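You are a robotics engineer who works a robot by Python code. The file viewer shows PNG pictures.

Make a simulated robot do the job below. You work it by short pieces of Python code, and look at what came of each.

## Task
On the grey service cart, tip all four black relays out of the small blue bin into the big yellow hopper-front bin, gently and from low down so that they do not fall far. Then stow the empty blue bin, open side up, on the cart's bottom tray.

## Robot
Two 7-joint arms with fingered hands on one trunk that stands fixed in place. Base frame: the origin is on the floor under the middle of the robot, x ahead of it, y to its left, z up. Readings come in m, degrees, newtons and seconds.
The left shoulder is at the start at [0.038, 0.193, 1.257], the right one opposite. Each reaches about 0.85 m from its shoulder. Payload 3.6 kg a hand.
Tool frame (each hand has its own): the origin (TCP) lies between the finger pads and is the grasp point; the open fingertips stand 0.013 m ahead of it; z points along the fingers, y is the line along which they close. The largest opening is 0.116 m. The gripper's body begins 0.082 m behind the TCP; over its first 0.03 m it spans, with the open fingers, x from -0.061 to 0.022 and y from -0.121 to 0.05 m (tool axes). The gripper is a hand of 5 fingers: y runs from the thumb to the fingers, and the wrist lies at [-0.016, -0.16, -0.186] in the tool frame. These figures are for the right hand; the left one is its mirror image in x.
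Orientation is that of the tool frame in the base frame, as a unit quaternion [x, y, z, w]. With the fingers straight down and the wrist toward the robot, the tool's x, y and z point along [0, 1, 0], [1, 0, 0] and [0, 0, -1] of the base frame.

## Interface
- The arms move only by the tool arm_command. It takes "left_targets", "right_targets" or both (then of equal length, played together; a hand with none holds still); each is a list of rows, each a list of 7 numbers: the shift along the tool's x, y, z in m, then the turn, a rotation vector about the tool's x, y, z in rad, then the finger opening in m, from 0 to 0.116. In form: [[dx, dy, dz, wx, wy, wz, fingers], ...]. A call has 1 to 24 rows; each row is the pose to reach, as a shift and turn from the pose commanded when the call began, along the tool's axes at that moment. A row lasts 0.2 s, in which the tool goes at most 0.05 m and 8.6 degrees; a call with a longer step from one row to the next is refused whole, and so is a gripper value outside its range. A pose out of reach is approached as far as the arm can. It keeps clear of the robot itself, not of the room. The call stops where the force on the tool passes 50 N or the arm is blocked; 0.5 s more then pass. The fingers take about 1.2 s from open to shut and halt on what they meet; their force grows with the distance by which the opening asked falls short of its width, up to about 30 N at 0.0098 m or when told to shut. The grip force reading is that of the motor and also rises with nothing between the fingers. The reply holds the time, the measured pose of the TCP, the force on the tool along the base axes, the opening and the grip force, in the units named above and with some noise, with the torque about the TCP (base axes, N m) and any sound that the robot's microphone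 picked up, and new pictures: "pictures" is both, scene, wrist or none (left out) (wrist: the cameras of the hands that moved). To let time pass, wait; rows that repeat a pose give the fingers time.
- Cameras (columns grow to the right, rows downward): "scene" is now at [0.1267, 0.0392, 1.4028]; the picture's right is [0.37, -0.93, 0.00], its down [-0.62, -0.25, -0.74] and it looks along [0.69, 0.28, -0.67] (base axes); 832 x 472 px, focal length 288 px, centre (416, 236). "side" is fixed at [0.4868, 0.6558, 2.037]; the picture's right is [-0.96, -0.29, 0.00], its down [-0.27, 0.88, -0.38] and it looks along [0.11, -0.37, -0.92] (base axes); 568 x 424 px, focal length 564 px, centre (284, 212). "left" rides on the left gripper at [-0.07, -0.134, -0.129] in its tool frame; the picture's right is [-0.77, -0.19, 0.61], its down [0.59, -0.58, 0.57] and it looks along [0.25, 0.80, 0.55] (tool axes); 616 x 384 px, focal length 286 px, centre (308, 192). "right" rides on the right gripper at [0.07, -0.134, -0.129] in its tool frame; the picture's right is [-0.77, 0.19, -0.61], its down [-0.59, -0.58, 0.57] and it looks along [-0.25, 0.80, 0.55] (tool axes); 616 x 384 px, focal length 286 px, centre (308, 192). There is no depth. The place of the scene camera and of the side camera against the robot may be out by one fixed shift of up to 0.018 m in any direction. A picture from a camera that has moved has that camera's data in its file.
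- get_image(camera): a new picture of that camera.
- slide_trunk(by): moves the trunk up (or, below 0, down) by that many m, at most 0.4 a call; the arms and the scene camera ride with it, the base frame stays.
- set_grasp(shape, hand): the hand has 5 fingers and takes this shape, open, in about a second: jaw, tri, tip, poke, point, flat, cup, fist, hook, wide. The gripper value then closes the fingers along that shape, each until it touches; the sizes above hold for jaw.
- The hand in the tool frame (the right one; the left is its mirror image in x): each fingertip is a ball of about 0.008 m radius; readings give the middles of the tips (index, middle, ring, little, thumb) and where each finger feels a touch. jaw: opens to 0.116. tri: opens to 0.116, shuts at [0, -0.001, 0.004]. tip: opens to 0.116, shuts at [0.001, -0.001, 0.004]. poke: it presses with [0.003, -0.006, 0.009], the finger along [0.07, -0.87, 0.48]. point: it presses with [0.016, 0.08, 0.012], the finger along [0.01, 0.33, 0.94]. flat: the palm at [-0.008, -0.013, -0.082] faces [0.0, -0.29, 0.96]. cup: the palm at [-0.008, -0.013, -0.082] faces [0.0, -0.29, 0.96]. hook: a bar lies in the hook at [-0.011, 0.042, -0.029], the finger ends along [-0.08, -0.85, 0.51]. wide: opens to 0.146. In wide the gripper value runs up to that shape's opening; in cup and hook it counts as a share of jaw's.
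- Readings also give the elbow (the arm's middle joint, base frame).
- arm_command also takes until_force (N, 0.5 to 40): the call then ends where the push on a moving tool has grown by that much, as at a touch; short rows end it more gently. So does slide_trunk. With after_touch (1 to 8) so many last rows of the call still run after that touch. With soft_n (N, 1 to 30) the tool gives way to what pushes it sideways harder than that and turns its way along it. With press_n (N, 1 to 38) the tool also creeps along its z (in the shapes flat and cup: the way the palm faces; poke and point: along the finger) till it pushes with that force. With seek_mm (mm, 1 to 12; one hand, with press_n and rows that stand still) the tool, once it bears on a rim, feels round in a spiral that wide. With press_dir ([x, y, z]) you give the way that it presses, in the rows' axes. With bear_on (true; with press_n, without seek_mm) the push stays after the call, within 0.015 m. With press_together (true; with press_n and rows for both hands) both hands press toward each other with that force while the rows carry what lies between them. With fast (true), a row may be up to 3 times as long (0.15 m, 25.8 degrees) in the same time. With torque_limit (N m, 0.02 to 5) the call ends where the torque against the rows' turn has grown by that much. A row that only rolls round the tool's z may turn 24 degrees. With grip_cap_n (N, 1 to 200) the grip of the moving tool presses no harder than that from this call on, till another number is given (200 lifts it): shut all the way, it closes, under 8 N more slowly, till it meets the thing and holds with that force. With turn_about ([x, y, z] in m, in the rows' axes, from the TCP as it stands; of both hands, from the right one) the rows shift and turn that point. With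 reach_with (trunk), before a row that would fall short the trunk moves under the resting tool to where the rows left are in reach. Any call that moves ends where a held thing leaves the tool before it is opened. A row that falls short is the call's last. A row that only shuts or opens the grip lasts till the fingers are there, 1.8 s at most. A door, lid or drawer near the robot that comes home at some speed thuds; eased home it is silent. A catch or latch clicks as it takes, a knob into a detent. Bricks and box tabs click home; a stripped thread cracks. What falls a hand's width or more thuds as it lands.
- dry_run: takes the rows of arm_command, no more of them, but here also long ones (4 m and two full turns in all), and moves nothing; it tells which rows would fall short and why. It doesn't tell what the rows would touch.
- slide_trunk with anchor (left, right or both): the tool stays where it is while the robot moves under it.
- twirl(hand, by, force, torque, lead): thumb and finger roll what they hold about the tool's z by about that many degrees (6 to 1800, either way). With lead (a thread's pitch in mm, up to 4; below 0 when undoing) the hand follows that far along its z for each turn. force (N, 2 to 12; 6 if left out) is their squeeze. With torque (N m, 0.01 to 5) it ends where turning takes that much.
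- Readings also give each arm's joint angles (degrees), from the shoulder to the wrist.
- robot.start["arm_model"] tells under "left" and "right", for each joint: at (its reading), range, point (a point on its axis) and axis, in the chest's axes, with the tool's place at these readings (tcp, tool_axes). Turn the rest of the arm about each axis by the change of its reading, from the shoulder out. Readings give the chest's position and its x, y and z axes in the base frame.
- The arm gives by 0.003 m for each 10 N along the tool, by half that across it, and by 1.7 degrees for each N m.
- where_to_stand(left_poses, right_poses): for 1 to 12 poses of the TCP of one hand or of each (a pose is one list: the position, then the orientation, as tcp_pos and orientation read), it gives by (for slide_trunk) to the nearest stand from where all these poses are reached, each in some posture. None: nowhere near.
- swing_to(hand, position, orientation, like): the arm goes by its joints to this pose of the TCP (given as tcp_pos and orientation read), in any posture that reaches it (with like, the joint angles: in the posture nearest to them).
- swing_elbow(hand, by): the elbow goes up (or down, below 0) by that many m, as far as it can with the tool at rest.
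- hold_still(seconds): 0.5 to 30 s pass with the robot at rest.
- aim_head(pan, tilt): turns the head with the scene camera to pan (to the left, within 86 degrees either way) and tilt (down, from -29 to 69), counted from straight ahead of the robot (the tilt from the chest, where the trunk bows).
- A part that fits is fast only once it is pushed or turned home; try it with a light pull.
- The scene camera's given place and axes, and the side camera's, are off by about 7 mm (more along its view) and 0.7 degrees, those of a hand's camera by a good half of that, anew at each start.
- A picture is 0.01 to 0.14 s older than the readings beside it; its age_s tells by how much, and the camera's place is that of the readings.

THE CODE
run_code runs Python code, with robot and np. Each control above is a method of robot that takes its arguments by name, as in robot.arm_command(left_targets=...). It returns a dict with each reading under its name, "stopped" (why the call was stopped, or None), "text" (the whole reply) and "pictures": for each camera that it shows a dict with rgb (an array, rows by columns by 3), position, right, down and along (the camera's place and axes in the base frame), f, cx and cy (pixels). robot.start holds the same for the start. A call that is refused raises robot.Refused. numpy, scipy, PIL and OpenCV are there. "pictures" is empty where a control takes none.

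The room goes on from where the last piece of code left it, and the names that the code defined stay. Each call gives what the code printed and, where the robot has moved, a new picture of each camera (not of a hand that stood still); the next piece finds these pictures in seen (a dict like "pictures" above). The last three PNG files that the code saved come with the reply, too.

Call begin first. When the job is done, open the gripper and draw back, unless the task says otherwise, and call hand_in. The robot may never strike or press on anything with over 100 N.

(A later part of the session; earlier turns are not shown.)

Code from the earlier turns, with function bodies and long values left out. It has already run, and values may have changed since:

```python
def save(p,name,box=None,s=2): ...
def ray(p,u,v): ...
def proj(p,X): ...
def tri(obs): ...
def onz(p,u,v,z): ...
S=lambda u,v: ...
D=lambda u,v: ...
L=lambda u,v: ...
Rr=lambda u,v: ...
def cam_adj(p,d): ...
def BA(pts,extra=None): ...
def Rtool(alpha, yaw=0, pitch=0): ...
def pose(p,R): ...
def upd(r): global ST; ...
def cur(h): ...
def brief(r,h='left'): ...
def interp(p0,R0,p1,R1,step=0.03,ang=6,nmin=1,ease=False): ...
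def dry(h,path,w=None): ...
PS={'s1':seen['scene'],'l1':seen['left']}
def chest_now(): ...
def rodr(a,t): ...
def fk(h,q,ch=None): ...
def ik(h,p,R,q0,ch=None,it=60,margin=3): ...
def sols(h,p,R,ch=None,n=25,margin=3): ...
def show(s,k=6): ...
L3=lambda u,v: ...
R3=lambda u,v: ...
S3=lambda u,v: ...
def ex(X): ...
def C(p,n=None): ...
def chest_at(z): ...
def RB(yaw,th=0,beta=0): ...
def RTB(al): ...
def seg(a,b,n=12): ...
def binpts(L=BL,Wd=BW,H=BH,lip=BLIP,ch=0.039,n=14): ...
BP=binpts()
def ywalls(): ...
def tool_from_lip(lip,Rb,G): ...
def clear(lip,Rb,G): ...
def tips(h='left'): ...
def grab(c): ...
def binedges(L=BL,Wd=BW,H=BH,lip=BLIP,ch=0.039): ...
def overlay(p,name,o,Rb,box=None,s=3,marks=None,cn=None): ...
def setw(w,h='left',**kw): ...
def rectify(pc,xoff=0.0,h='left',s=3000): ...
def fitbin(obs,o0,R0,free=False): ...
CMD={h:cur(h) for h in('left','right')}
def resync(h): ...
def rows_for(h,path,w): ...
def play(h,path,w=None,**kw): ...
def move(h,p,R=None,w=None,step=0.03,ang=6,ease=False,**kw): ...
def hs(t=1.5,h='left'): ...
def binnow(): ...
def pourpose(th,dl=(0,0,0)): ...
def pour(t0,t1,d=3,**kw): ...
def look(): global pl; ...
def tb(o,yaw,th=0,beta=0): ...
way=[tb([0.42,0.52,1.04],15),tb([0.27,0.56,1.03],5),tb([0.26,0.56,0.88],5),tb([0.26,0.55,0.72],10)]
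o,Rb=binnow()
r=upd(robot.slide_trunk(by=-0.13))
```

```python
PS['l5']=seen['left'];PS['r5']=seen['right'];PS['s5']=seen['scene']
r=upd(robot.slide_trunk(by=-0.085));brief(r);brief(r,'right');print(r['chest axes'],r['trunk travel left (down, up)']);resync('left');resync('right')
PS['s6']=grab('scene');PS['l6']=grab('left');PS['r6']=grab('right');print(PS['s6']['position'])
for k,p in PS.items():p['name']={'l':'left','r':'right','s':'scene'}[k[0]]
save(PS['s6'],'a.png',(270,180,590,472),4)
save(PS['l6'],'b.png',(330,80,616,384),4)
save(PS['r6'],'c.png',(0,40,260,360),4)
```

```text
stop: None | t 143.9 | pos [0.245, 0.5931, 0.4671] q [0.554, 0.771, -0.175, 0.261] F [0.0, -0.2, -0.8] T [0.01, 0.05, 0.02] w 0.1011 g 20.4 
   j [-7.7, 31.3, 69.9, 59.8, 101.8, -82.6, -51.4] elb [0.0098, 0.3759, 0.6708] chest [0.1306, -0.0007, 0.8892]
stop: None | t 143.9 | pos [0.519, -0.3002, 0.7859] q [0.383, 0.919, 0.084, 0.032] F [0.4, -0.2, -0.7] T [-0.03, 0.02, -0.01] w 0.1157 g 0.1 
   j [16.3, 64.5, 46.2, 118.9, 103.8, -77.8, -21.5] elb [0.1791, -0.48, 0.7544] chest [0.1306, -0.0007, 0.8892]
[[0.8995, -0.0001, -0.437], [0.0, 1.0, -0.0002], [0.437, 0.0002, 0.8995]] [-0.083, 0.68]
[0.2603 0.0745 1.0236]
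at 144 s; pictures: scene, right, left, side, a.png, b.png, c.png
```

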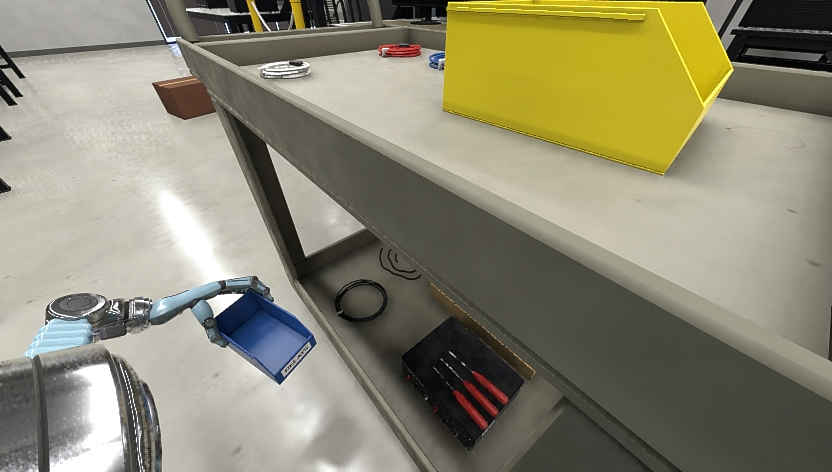

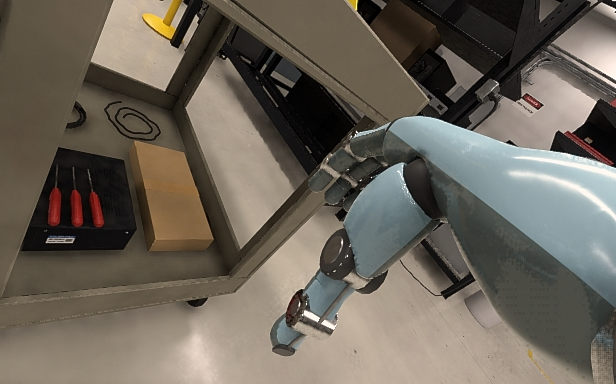

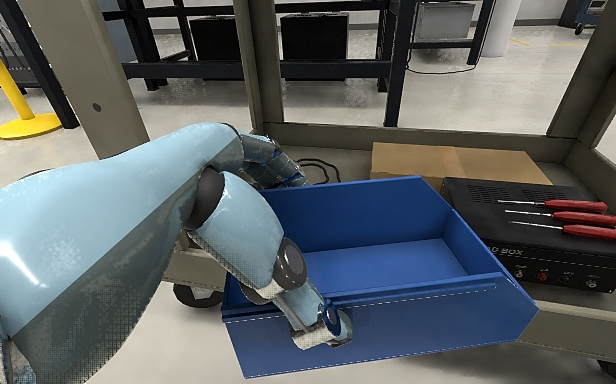

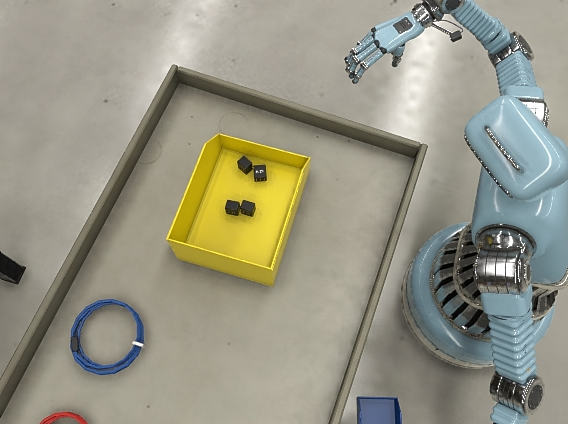

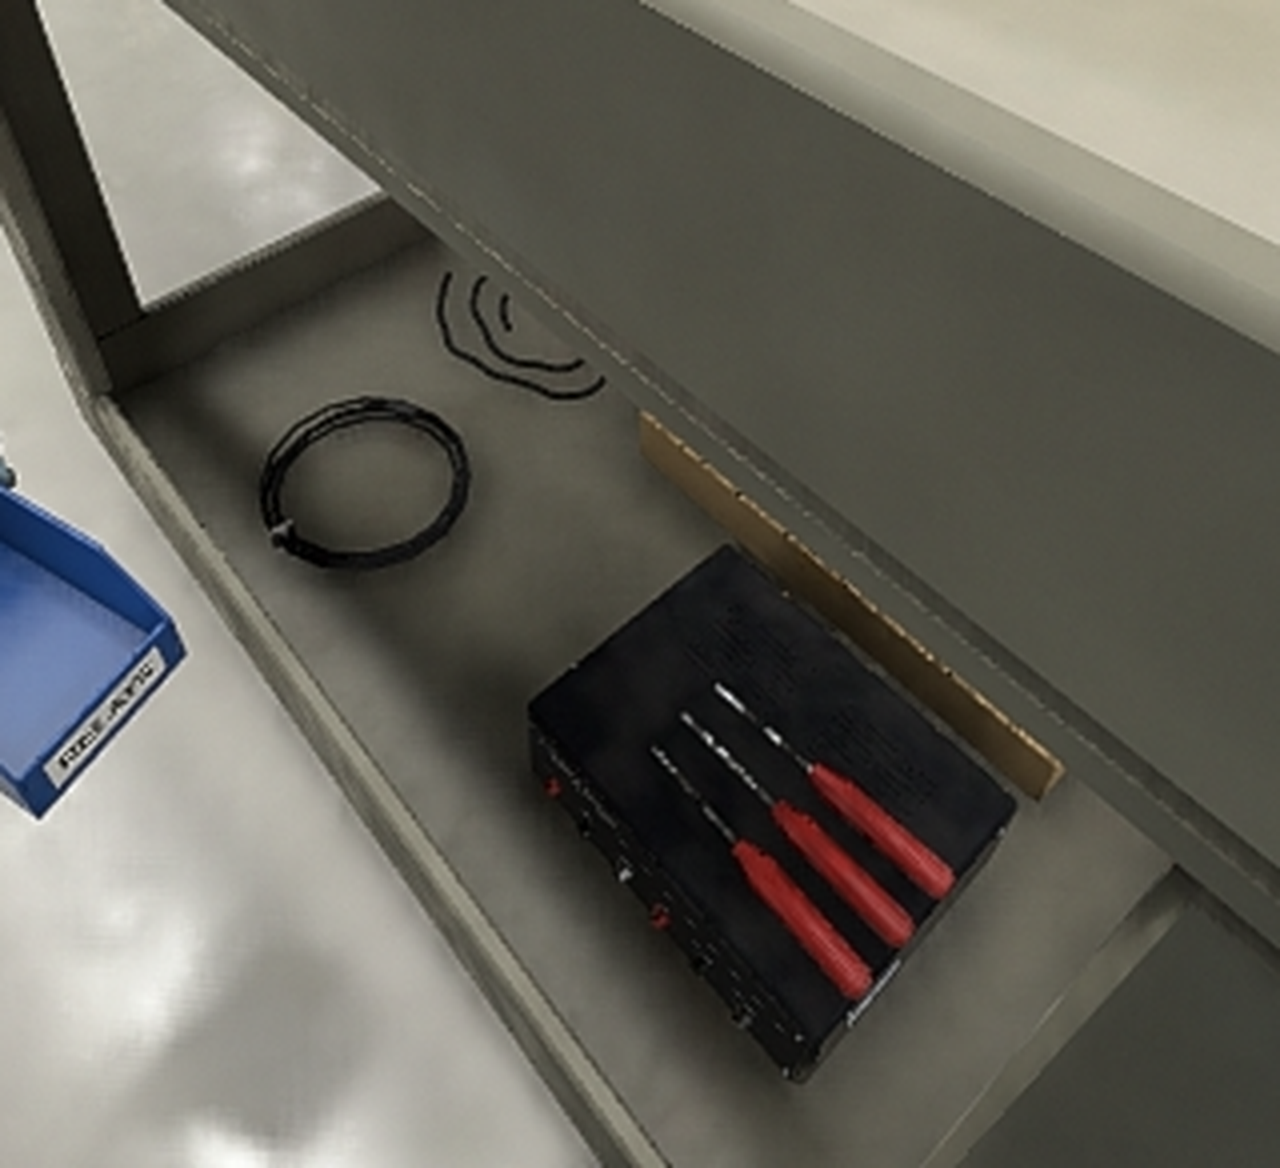

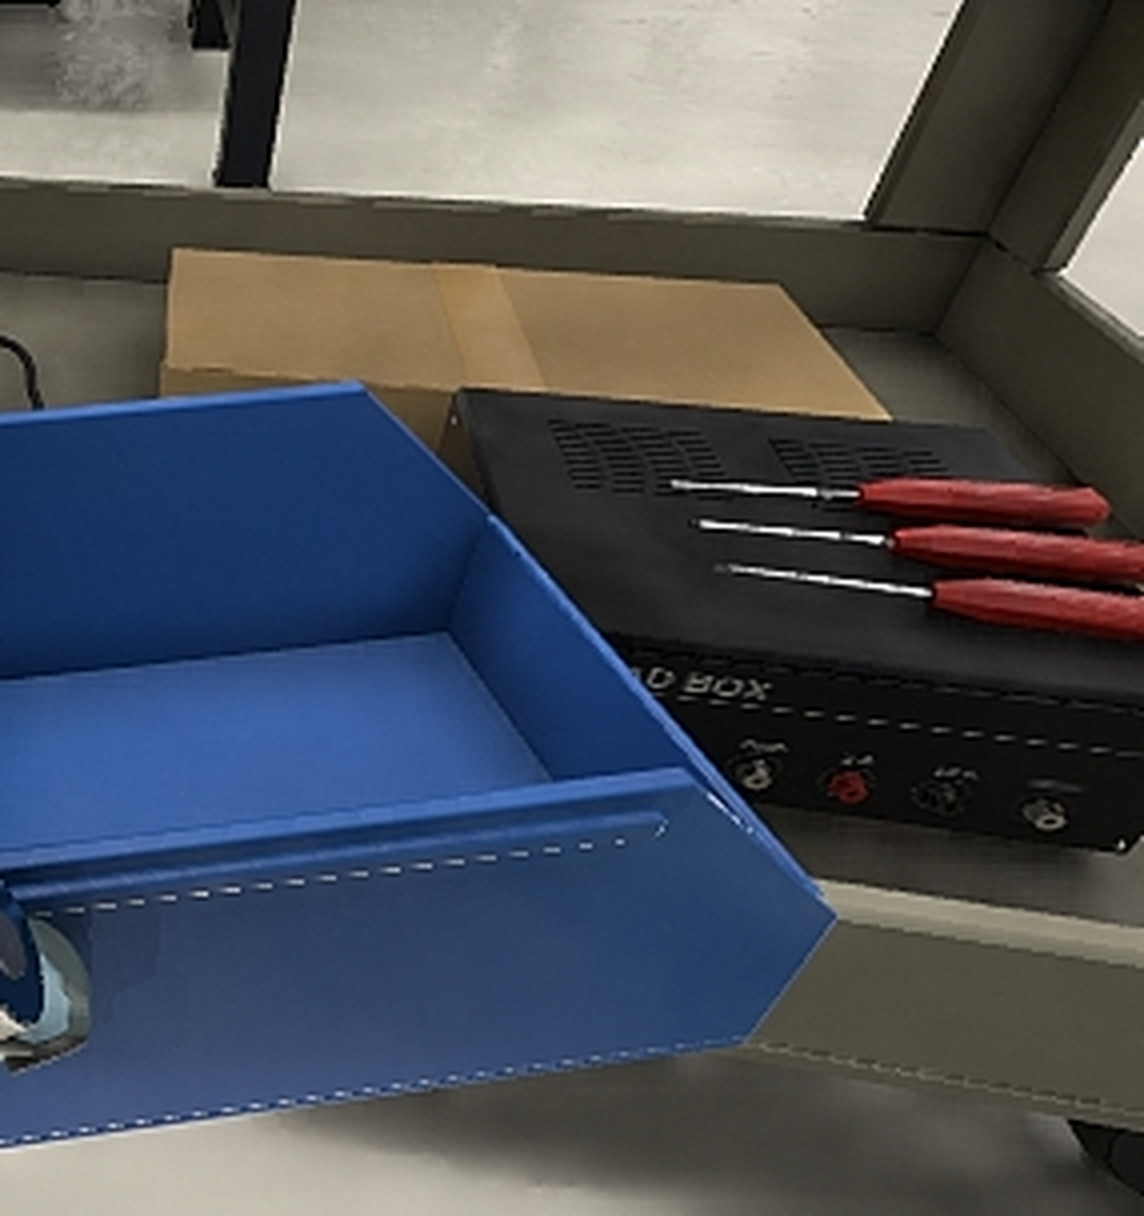

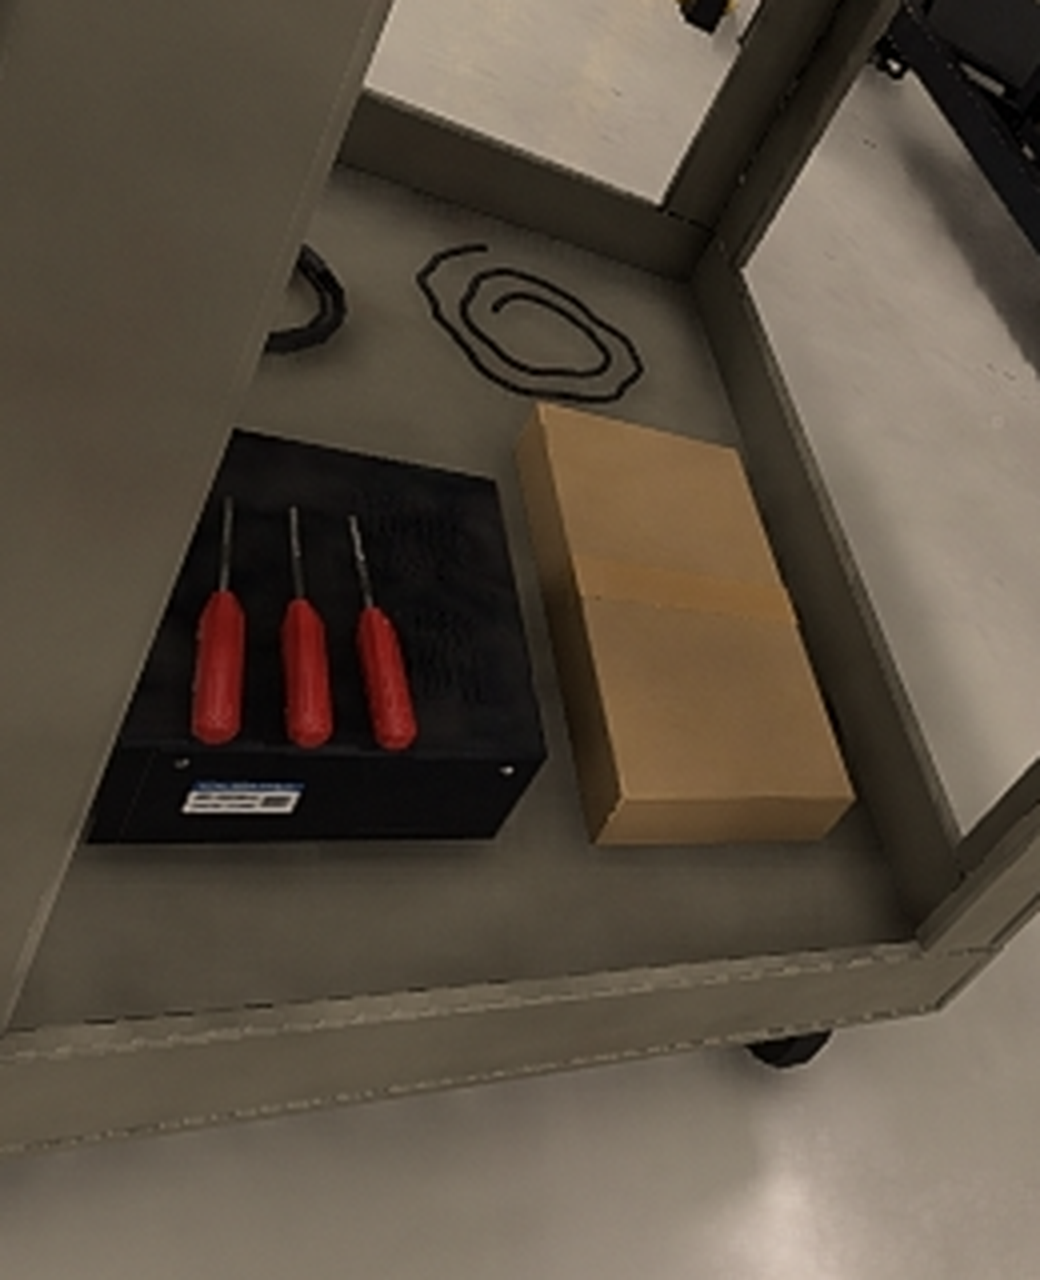

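```python
s6,l6,r6=C(PS['s6']),C(PS['l6']),C(PS['r6'])
S6=lambda u,v:(s6,270+u/4,180+v/4);L6=lambda u,v:(l6,330+u/4,80+v/4);R6=lambda u,v:(r6,u/4,40+v/4)
for k,o in {'box far left top':[S6(727,545),L6(460,390),R6(495,480)],'box far right top':[S6(1017,800),L6(988,428),R6(546,750)],
 'carton near left top':[S6(643,411),L6(165,365),R6(539,403)],'carton far left top':[L6(173,249),R6(738,449)],'carton far right':[L6(779,285),R6(853,797)],
 'carton near right bot':[S6(1040,800),R6(595,843)],'carton near left bot':[S6(640,450),R6(516,450)],'screw3':[S6(717,684),L6(672,485),R6(352,515)],'screw1':[S6(653,747),L6(720,570),R6(228,497)],
 'box near right bot':[S6(797,1083),L6(1127,855)],'spiral end':[S6(510,329),R6(496,311)],'leg far right in':[L6(865,222),R6(960,845)]}.items():print(k,*tri(o))
for nm,(u,v),z in[('box near left top',(529,712),.262),('coil a',(350,570),.185),('coil b',(400,562),.185),('coil c',(440,535),.185),('coil d',(468,485),.185),('rim in a',(110,398),.23),('rim in b',(665,1160),.23),('rim in m',(330,727),.23)]:
    print(nm,onz(*S6(u,v),z))
for z in(.22,.23,.24,.25):print(z,onz(*L6(830,885),z),onz(*L6(1140,930),z),onz(*S6(480,920),z))
```

```text
box far left top [0.6941 0.3593 0.2599] [[-0.6, 0.3], [-0.1, -0.9], [0.2, 0.6]]
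box far right top [0.6764 0.1073 0.2627] [[-0.7, 0.4], [-0.2, -1.0], [0.2, 0.6]]
carton near left top [0.7709 0.516  0.2208] [[-0.5, 0.4], [0.1, -0.4], [0.5, 0.2]]
carton far left top [0.9482 0.5061 0.2209] [[-0.1, -0.4], [-0.2, 0.3]]
carton far right [0.9167 0.0894 0.2204] [[0.1, 0.2], [0.1, -0.1]]
carton near right bot [0.7412 0.0988 0.1679] [[-0.2, 0.4], [0.5, -0.2]]
carton near left bot [0.7713 0.5164 0.165 ] [[-0.2, 0.3], [0.5, -0.1]]
screw3 [0.5954 0.289  0.2733] [[-1.0, 0.7], [-0.2, -1.4], [0.5, 0.7]]
screw1 [0.5338 0.2913 0.2731] [[-1.0, 0.5], [-0.2, -1.6], [0.3, 0.9]]
box near right bot [0.4829 0.1198 0.1725] [[-0.1, 0.9], [-1.0, -1.0]]
spiral end [0.7879 0.7124 0.1721] [[-0.1, 0.2], [0.2, -0.0]]
leg far right in [0.9733 0.0191 0.246 ] [[-0.1, -0.2], [-0.1, 0.1]]
box near left top [0.4992 0.3688 0.262 ]
coil a [0.5017 0.5917 0.185 ]
coil b [0.5355 0.5684 0.185 ]
coil c [0.5757 0.5652 0.185 ]
coil d [0.626  0.5876 0.185 ]
rim in a [0.442  0.8597 0.23  ]
rim in b [0.3914 0.1471 0.23  ]
rim in m [0.4041 0.4718 0.23  ]
0.22 [0.4132 0.2815 0.22  ] [0.4075 0.1841 0.22  ] [0.3997 0.309  0.22  ]
0.23 [0.4055 0.2888 0.23  ] [0.3999 0.1939 0.23  ] [0.3979 0.306  0.23  ]
0.24 [0.3977 0.2961 0.24  ] [0.3923 0.2036 0.24  ] [0.3962 0.3031 0.24  ]
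0.25 [0.3899 0.3033 0.25  ] [0.3846 0.2134 0.25  ] [0.3944 0.3001 0.25  ]
at 144 s; pictures: none, as the robot has not moved
```

```python
print(onz(C(grab('side')),464,135,1.05))
ZB=0.167
way=[tb([0.32,0.53,0.39],45),tb([0.40,0.50,0.35],72),tb([0.48,0.482,0.32],85.5),tb([0.565,0.475,0.30],85.5),tb([0.565,0.475,ZB+0.03],85.5),tb([0.565,0.475,ZB-0.01],85.5)]
print(dry('left',way))
r=move('left',*way[0],step=0.025,ang=5)
r=move('left',*way[1],step=0.025,ang=5)
```

```text
[0.315  0.0021 1.05  ]
every row is in reach
left fingertips at the last pose, as now bent (base frame): [[0.532, 0.534, 0.223], [0.518, 0.536, 0.212], [0.503, 0.539, 0.205], [0.476, 0.542, 0.211], [0.525, 0.419, 0.215]]
err mm [ 2.2 -0.9 -1.1] deg 0.84
stop: None | t 145.6 | pos [0.2885, 0.5584, 0.4507] q [0.337, 0.886, -0.094, 0.304] F [0.6, 0.5, -1.5] T [0.02, 0.05, 0.0] w 0.1011 g 20.1 
   j [-7.1, 4.6, 67.7, 96.7, 83.6, -52.0, -20.8] elb [-0.0122, 0.2441, 0.6176] chest [0.1307, -0.0008, 0.8891]
   touch [[-0.0077, 0.0532, 0.0038], [0.01, 0.0543, 0.0039], [0.0304, 0.0565, -0.0388], [0.0425, 0.0568, -0.024], [-0.0017, -0.0525, 0.0041]]
err mm [ 0.5 -0.4  0.6] deg 0.06
stop: None | t 148.3 | pos [0.3572, 0.5104, 0.4124] q [0.119, 0.942, -0.026, 0.313] F [0.5, 0.6, -1.2] T [0.02, 0.01, -0.02] w 0.101 g 19.6 
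   j [-23.6, 41.3, 0.4, 110.4, 140.3, 46.6, -28.9] elb [-0.0323, 0.3934, 0.7228] chest [0.1308, -0.0008, 0.8888]
   touch [[-0.0075, 0.0541, 0.0038], [0.0097, 0.0544, 0.0041], [0.0295, 0.058, -0.0374], [0.0408, 0.0574, -0.0225], [-0.0006, -0.051, 0.0039]]
at 148 s; pictures: scene, left, side
```

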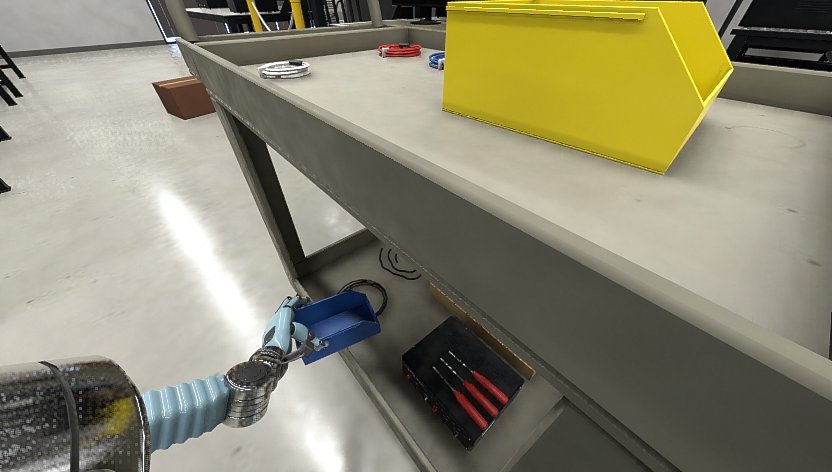

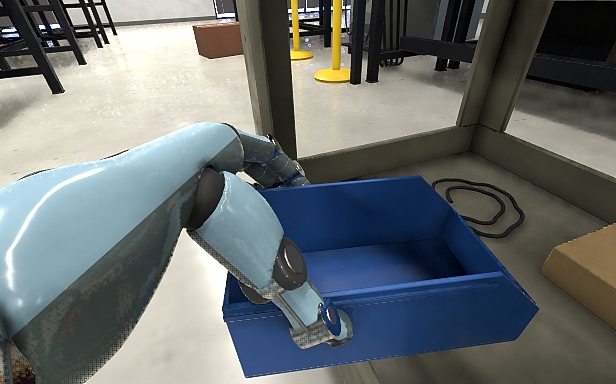

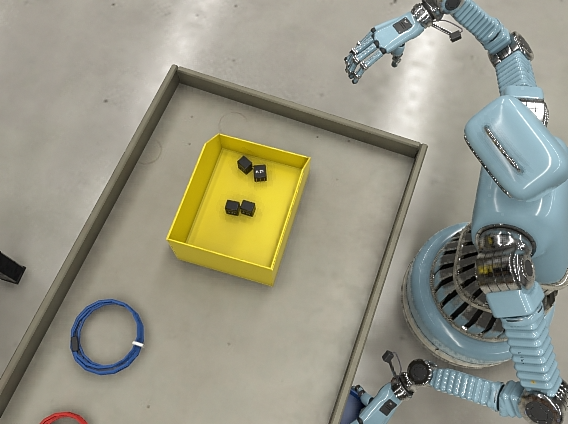

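```python
print(dry('left',way[2:]))
r=move('left',*way[2],step=0.02,ang=4)
r=move('left',*way[3],step=0.02)
pl=grab('left');overlay(pl,'a.png',*binnow(),(150,100,616,384),3)
ps=grab('scene');overlay(ps,'b.png',np.array([0.565,0.475,ZB]),RB(85.5),(290,230,520,440),5)
```

```text
every row is in reach
left fingertips at the last pose, as now bent (base frame): [[0.53, 0.534, 0.222], [0.516, 0.537, 0.211], [0.5, 0.539, 0.204], [0.475, 0.542, 0.21], [0.523, 0.42, 0.214]]
err mm [0.6 1.8 0.4] deg 0.33
stop: None | t 150.4 | pos [0.436, 0.4842, 0.3822] q [0.007, 0.949, 0.014, 0.315] F [-0.5, 0.3, -0.9] T [0.0, 0.05, 0.02] w 0.101 g 19.6 
   j [-2.2, 32.5, -4.9, 103.5, 143.8, 66.5, -37.3] elb [0.0459, 0.3602, 0.6336] chest [0.1309, -0.0008, 0.8888]
   touch [[-0.0084, 0.0538, 0.0039], [0.0103, 0.0553, 0.0045], [0.0299, 0.0579, -0.0392], [0.042, 0.0564, -0.0228], [-0.0009, -0.051, 0.0041]]
err mm [0.7 0.2 0.1] deg 0.37
stop: None | t 151.9 | pos [0.5211, 0.4756, 0.3619] q [0.006, 0.949, 0.014, 0.315] F [0.5, 0.4, -0.3] T [0.02, 0.05, 0.02] w 0.101 g 20.5 
   j [13.3, 30.3, -6.5, 89.3, 144.4, 65.9, -40.0] elb [0.1302, 0.3432, 0.6063] chest [0.1309, -0.0008, 0.8888]
   touch [[-0.008, 0.0536, 0.0043], [0.01, 0.0546, 0.0043], [0.0298, 0.0578, -0.0388], [0.0423, 0.0565, -0.0221], [-0.0013, -0.0512, 0.0037]]
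at 152 s; pictures: scene, left, side, a.png, b.png
```

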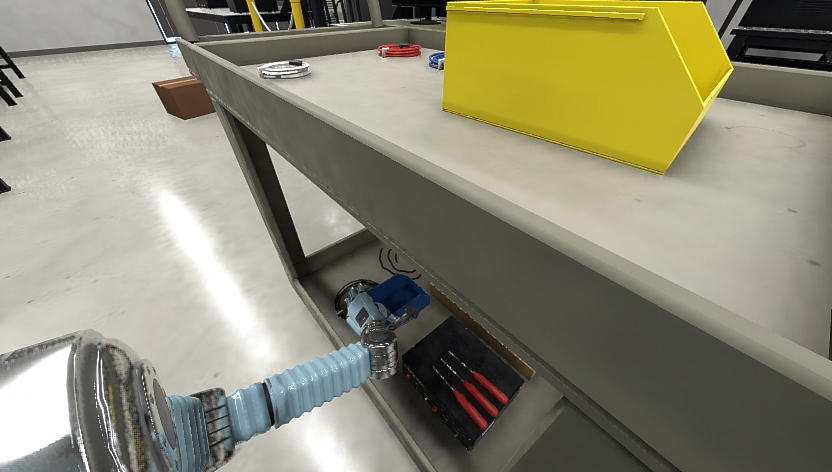

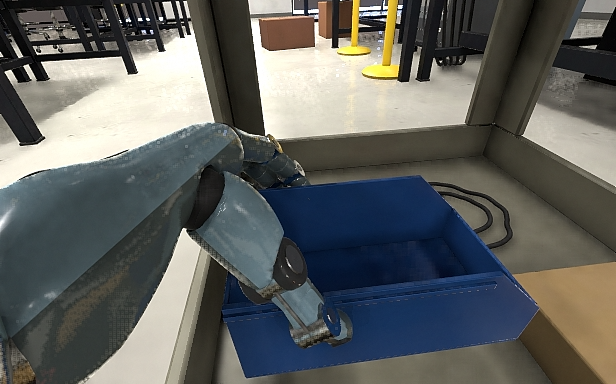

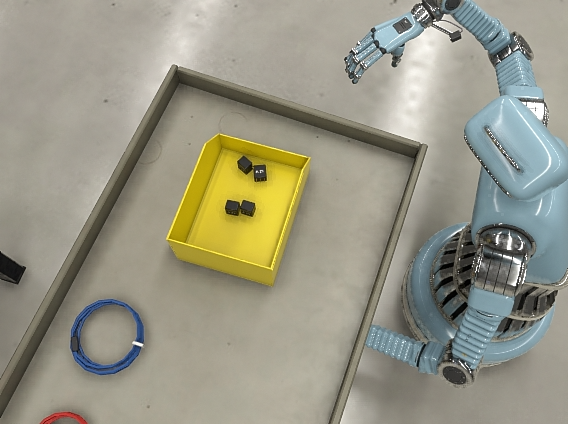

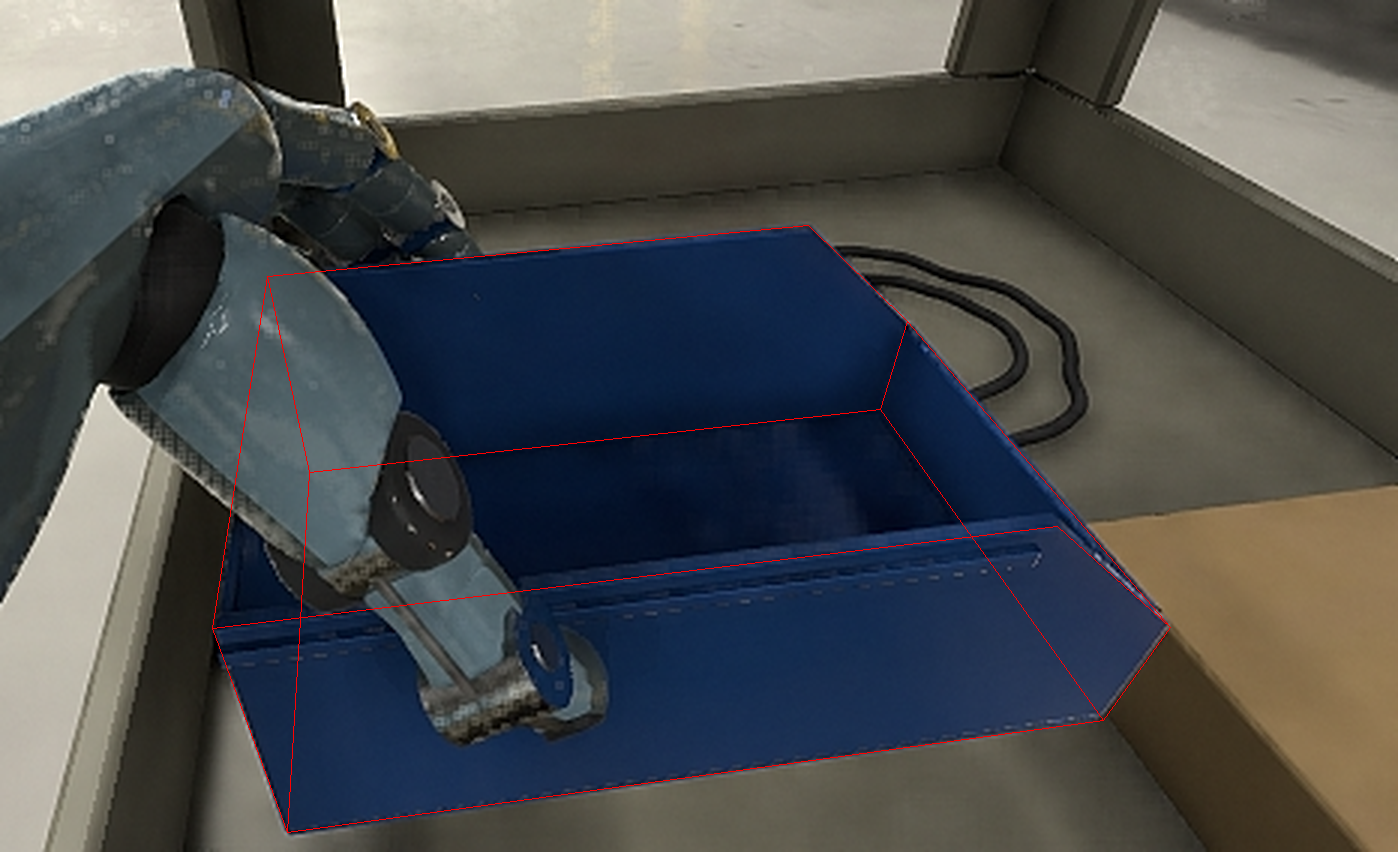

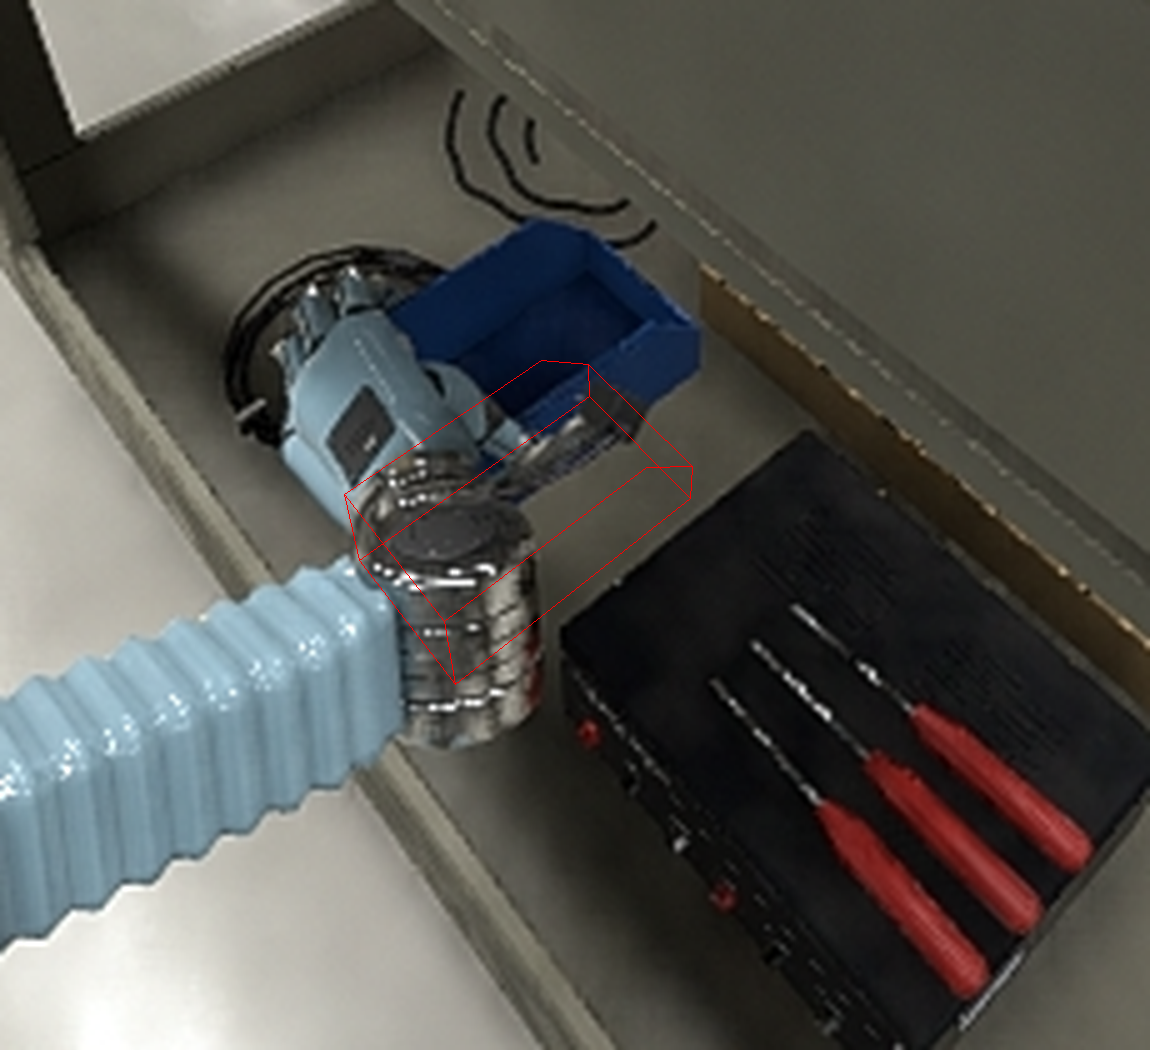

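```python
print(dry('left',[tb([0.572,0.473,ZB+0.02],85.5),tb([0.572,0.473,ZB-0.008],85.5)]))
r=move('left',*tb([0.572,0.473,ZB+0.02],85.5),step=0.005,until_force=3)
hs(1)
pl=grab('left');overlay(pl,'a.png',*binnow(),(0,100,616,384),2)
ps=grab('scene');overlay(ps,'b.png',*binnow(),(290,230,520,440),5)
```

```text
every row is in reach
left fingertips at the last pose, as now bent (base frame): [[0.536, 0.531, 0.223], [0.522, 0.533, 0.213], [0.506, 0.536, 0.205], [0.481, 0.54, 0.211], [0.529, 0.416, 0.216]]
err mm [-1.2  0.9  0. ] deg 0.36
stop: None | t 157.0 | pos [0.5262, 0.4743, 0.2488] q [0.006, 0.95, 0.011, 0.311] F [0.3, 1.0, -0.7] T [-0.01, 0.06, -0.02] w 0.1002 g 20.3 
   j [25.5, 23.8, -10.5, 53.4, 129.8, 50.9, -19.1] elb [0.1929, 0.3019, 0.5849] chest [0.1309, -0.0009, 0.8888]
   touch [[-0.0076, 0.0537, 0.0042], [0.0103, 0.0541, 0.0034], [0.0295, 0.0573, -0.0375], [0.0407, 0.058, -0.0245], [-0.0015, -0.0513, 0.0046]]
mean F [-0.7, 0.6, -1.2] T [0.0, 0.04, -0.01] w 0.1002 g 20.0 touch [[-0.0081, 0.0542, 0.0038], [0.0102, 0.0557, 0.0032], [0.0291, 0.0577, -0.037], [0.0413, 0.0577, -0.0237], [-0.001, -0.0517, 0.0054]] ['left_mean force: [0.09, 0.2, -0.9]', 'right_mean force: [0.02, -0.2, 0.07]']
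at 158 s; pictures: scene, left, side, a.png, b.png
```

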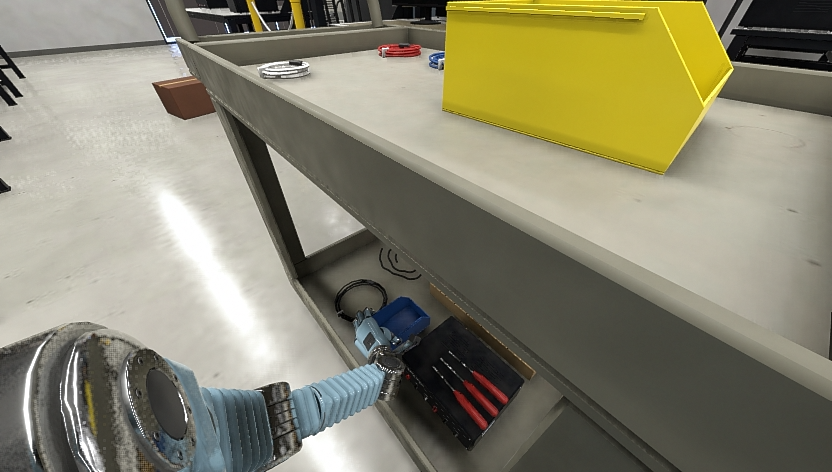

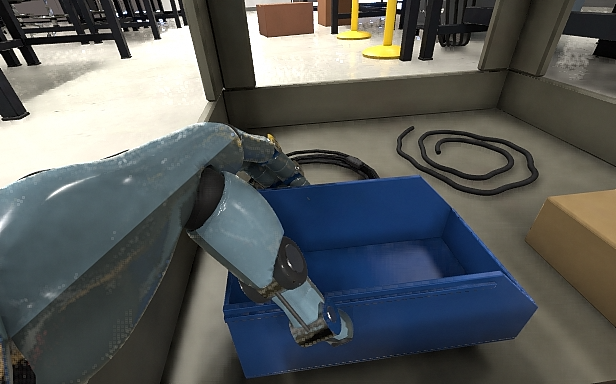

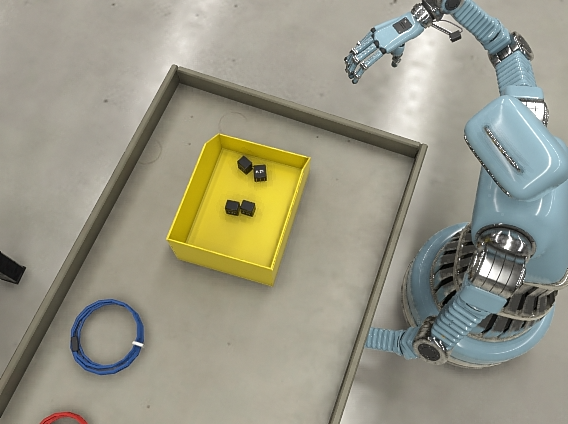

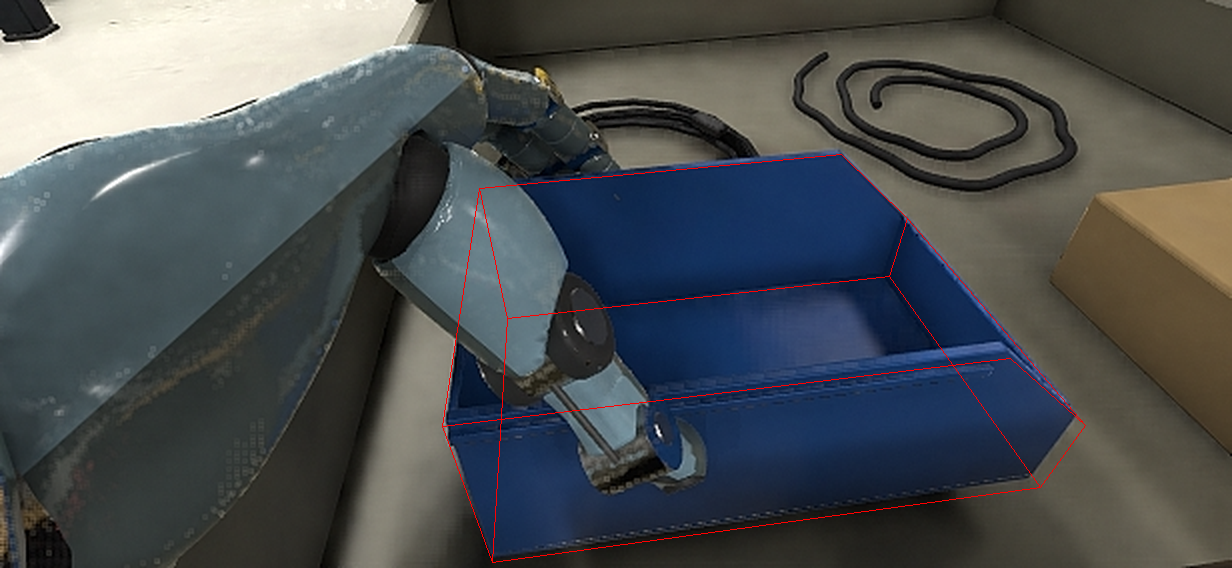

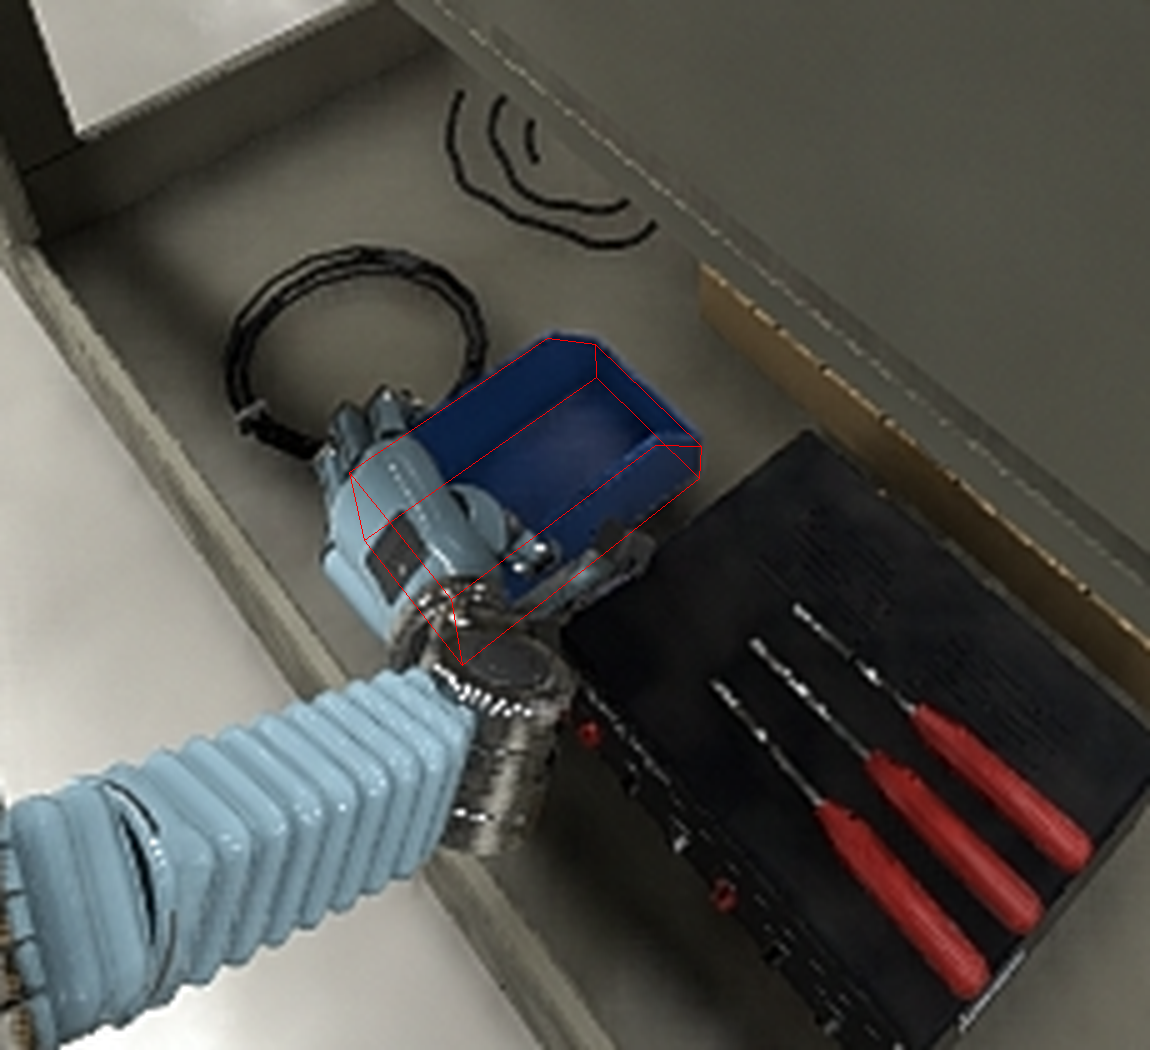

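```python
r=move('left',*tb([0.572,0.473,ZB-0.008],85.5),step=0.0014,until_force=2.5)
hs(1.5);print(binnow()[0])
pl=grab('left');overlay(pl,'a.png',*binnow(),(0,100,616,384),2)
```

```text
err mm [-0.3  0.7  3.8] deg 0.39
stop: stopped in row 20 (left hand): the force on the tool changed by as much as was asked; the commanded pose now lies on the row's line, as far along as the tool got | t 162.6 | pos [0.5271, 0.4741, 0.2246] q [0.005, 0.95, 0.01, 0.312] F [-0.2, 0.0, 0.7] T [-0.08, -0.01, -0.01] w 0.1003 g 20.3 
   j [30.8, 22.3, -12.1, 40.3, 124.4, 47.0, -10.2] elb [0.2226, 0.2842, 0.5877] chest [0.1308, -0.001, 0.8888]
   touch [[-0.0084, 0.0538, 0.0043], [0.0101, 0.0543, 0.0045], [0.0311, 0.0578, -0.0377], [0.0415, 0.0587, -0.0234], [-0.0005, -0.0511, 0.0042]]
mean F [-0.8, -1.5, 1.6] T [-0.12, 0.01, 0.0] w 0.1003 g 20.3 touch [[-0.0077, 0.0536, 0.0032], [0.0094, 0.0544, 0.004], [0.0306, 0.058, -0.0376], [0.0414, 0.0576, -0.0239], [-0.0012, -0.0507, 0.004]] ['left_mean force: [-0.24, 0.11, 1.43]', 'right_mean force: [-0.25, 0.2, 0.17]']
[0.5732 0.4745 0.1633]
at 164 s; pictures: scene, left, side, a.png
```

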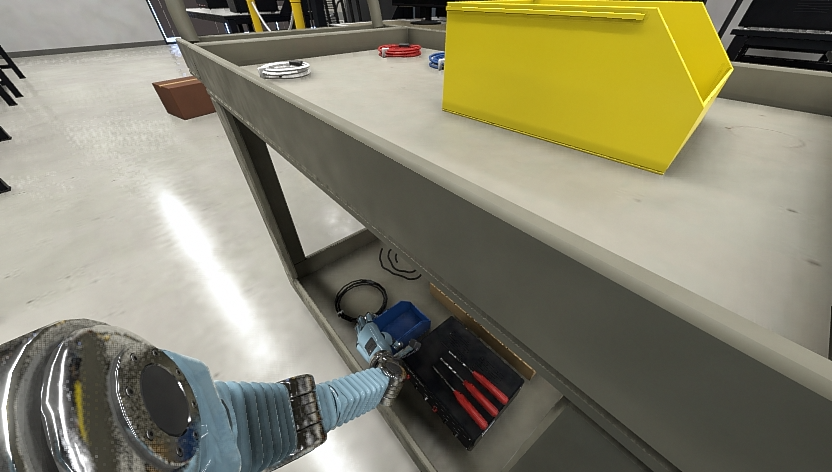

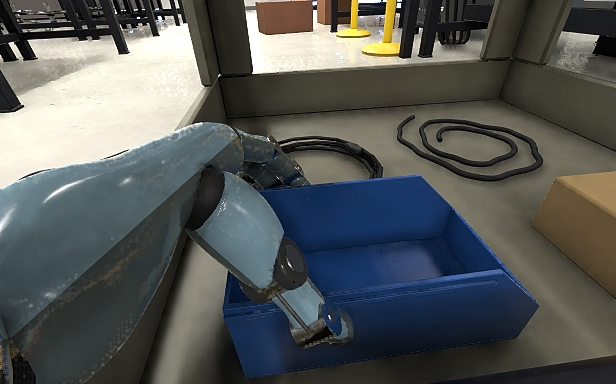

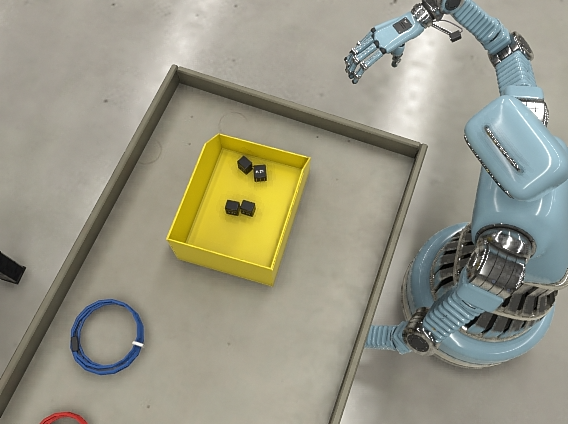

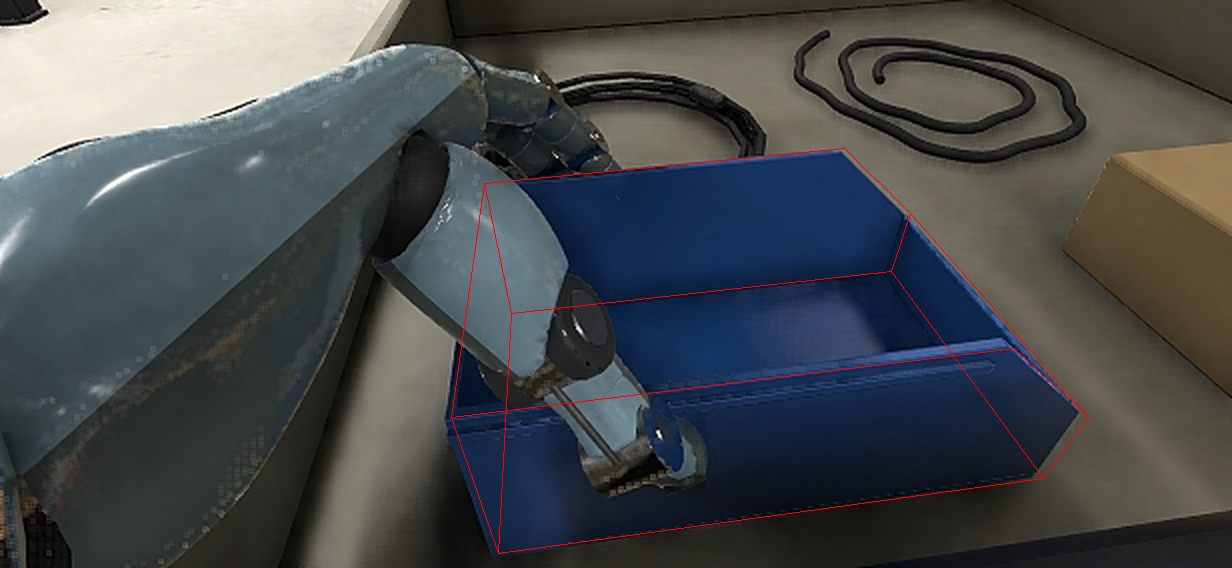

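```python
r=setw(0.110);print(r['left_width'],r.get('left_touch'))
r=setw(0.136);print(r['left_width'],r.get('left_touch'),r['left_mean force'])
p0,R0=CMD['left']
r=move('left',p0+[0,-0.002,0.02],R0,step=0.003,until_force=3)
r=move('left',p0+[-0.01,-0.002,0.10],R0,step=0.012)
save(grab('left'),'a.png',None,2)
```

```text
0.1096 [None, None, None, [0.0407, 0.0545, -0.0226], None]
0.1362 None [0.17, -0.12, 0.24]
err mm [-0.4 -0.8 -0.5] deg 0.44
stop: None | t 168.6 | pos [0.5267, 0.4713, 0.2441] q [0.006, 0.949, 0.012, 0.315] F [0.6, -0.5, 0.6] T [-0.03, 0.01, -0.03] w 0.1363 g 0.1 
   j [26.4, 22.8, -10.2, 51.1, 127.6, 50.3, -17.3] elb [0.198, 0.2943, 0.5857] chest [0.1308, -0.0009, 0.8888]
err mm [-0.2 -1.6  0.9] deg 0.11
stop: None | t 170.6 | pos [0.5169, 0.4705, 0.3255] q [0.005, 0.95, 0.009, 0.312] F [0.4, 0.7, -0.4] T [0.0, 0.02, 0.02] w 0.1363 g 0.0 
   j [15.0, 26.8, -6.5, 81.2, 140.0, 61.0, -36.3] elb [0.1366, 0.3259, 0.5948] chest [0.1306, -0.0009, 0.8892]
at 171 s; pictures: scene, left, side, a.png
```

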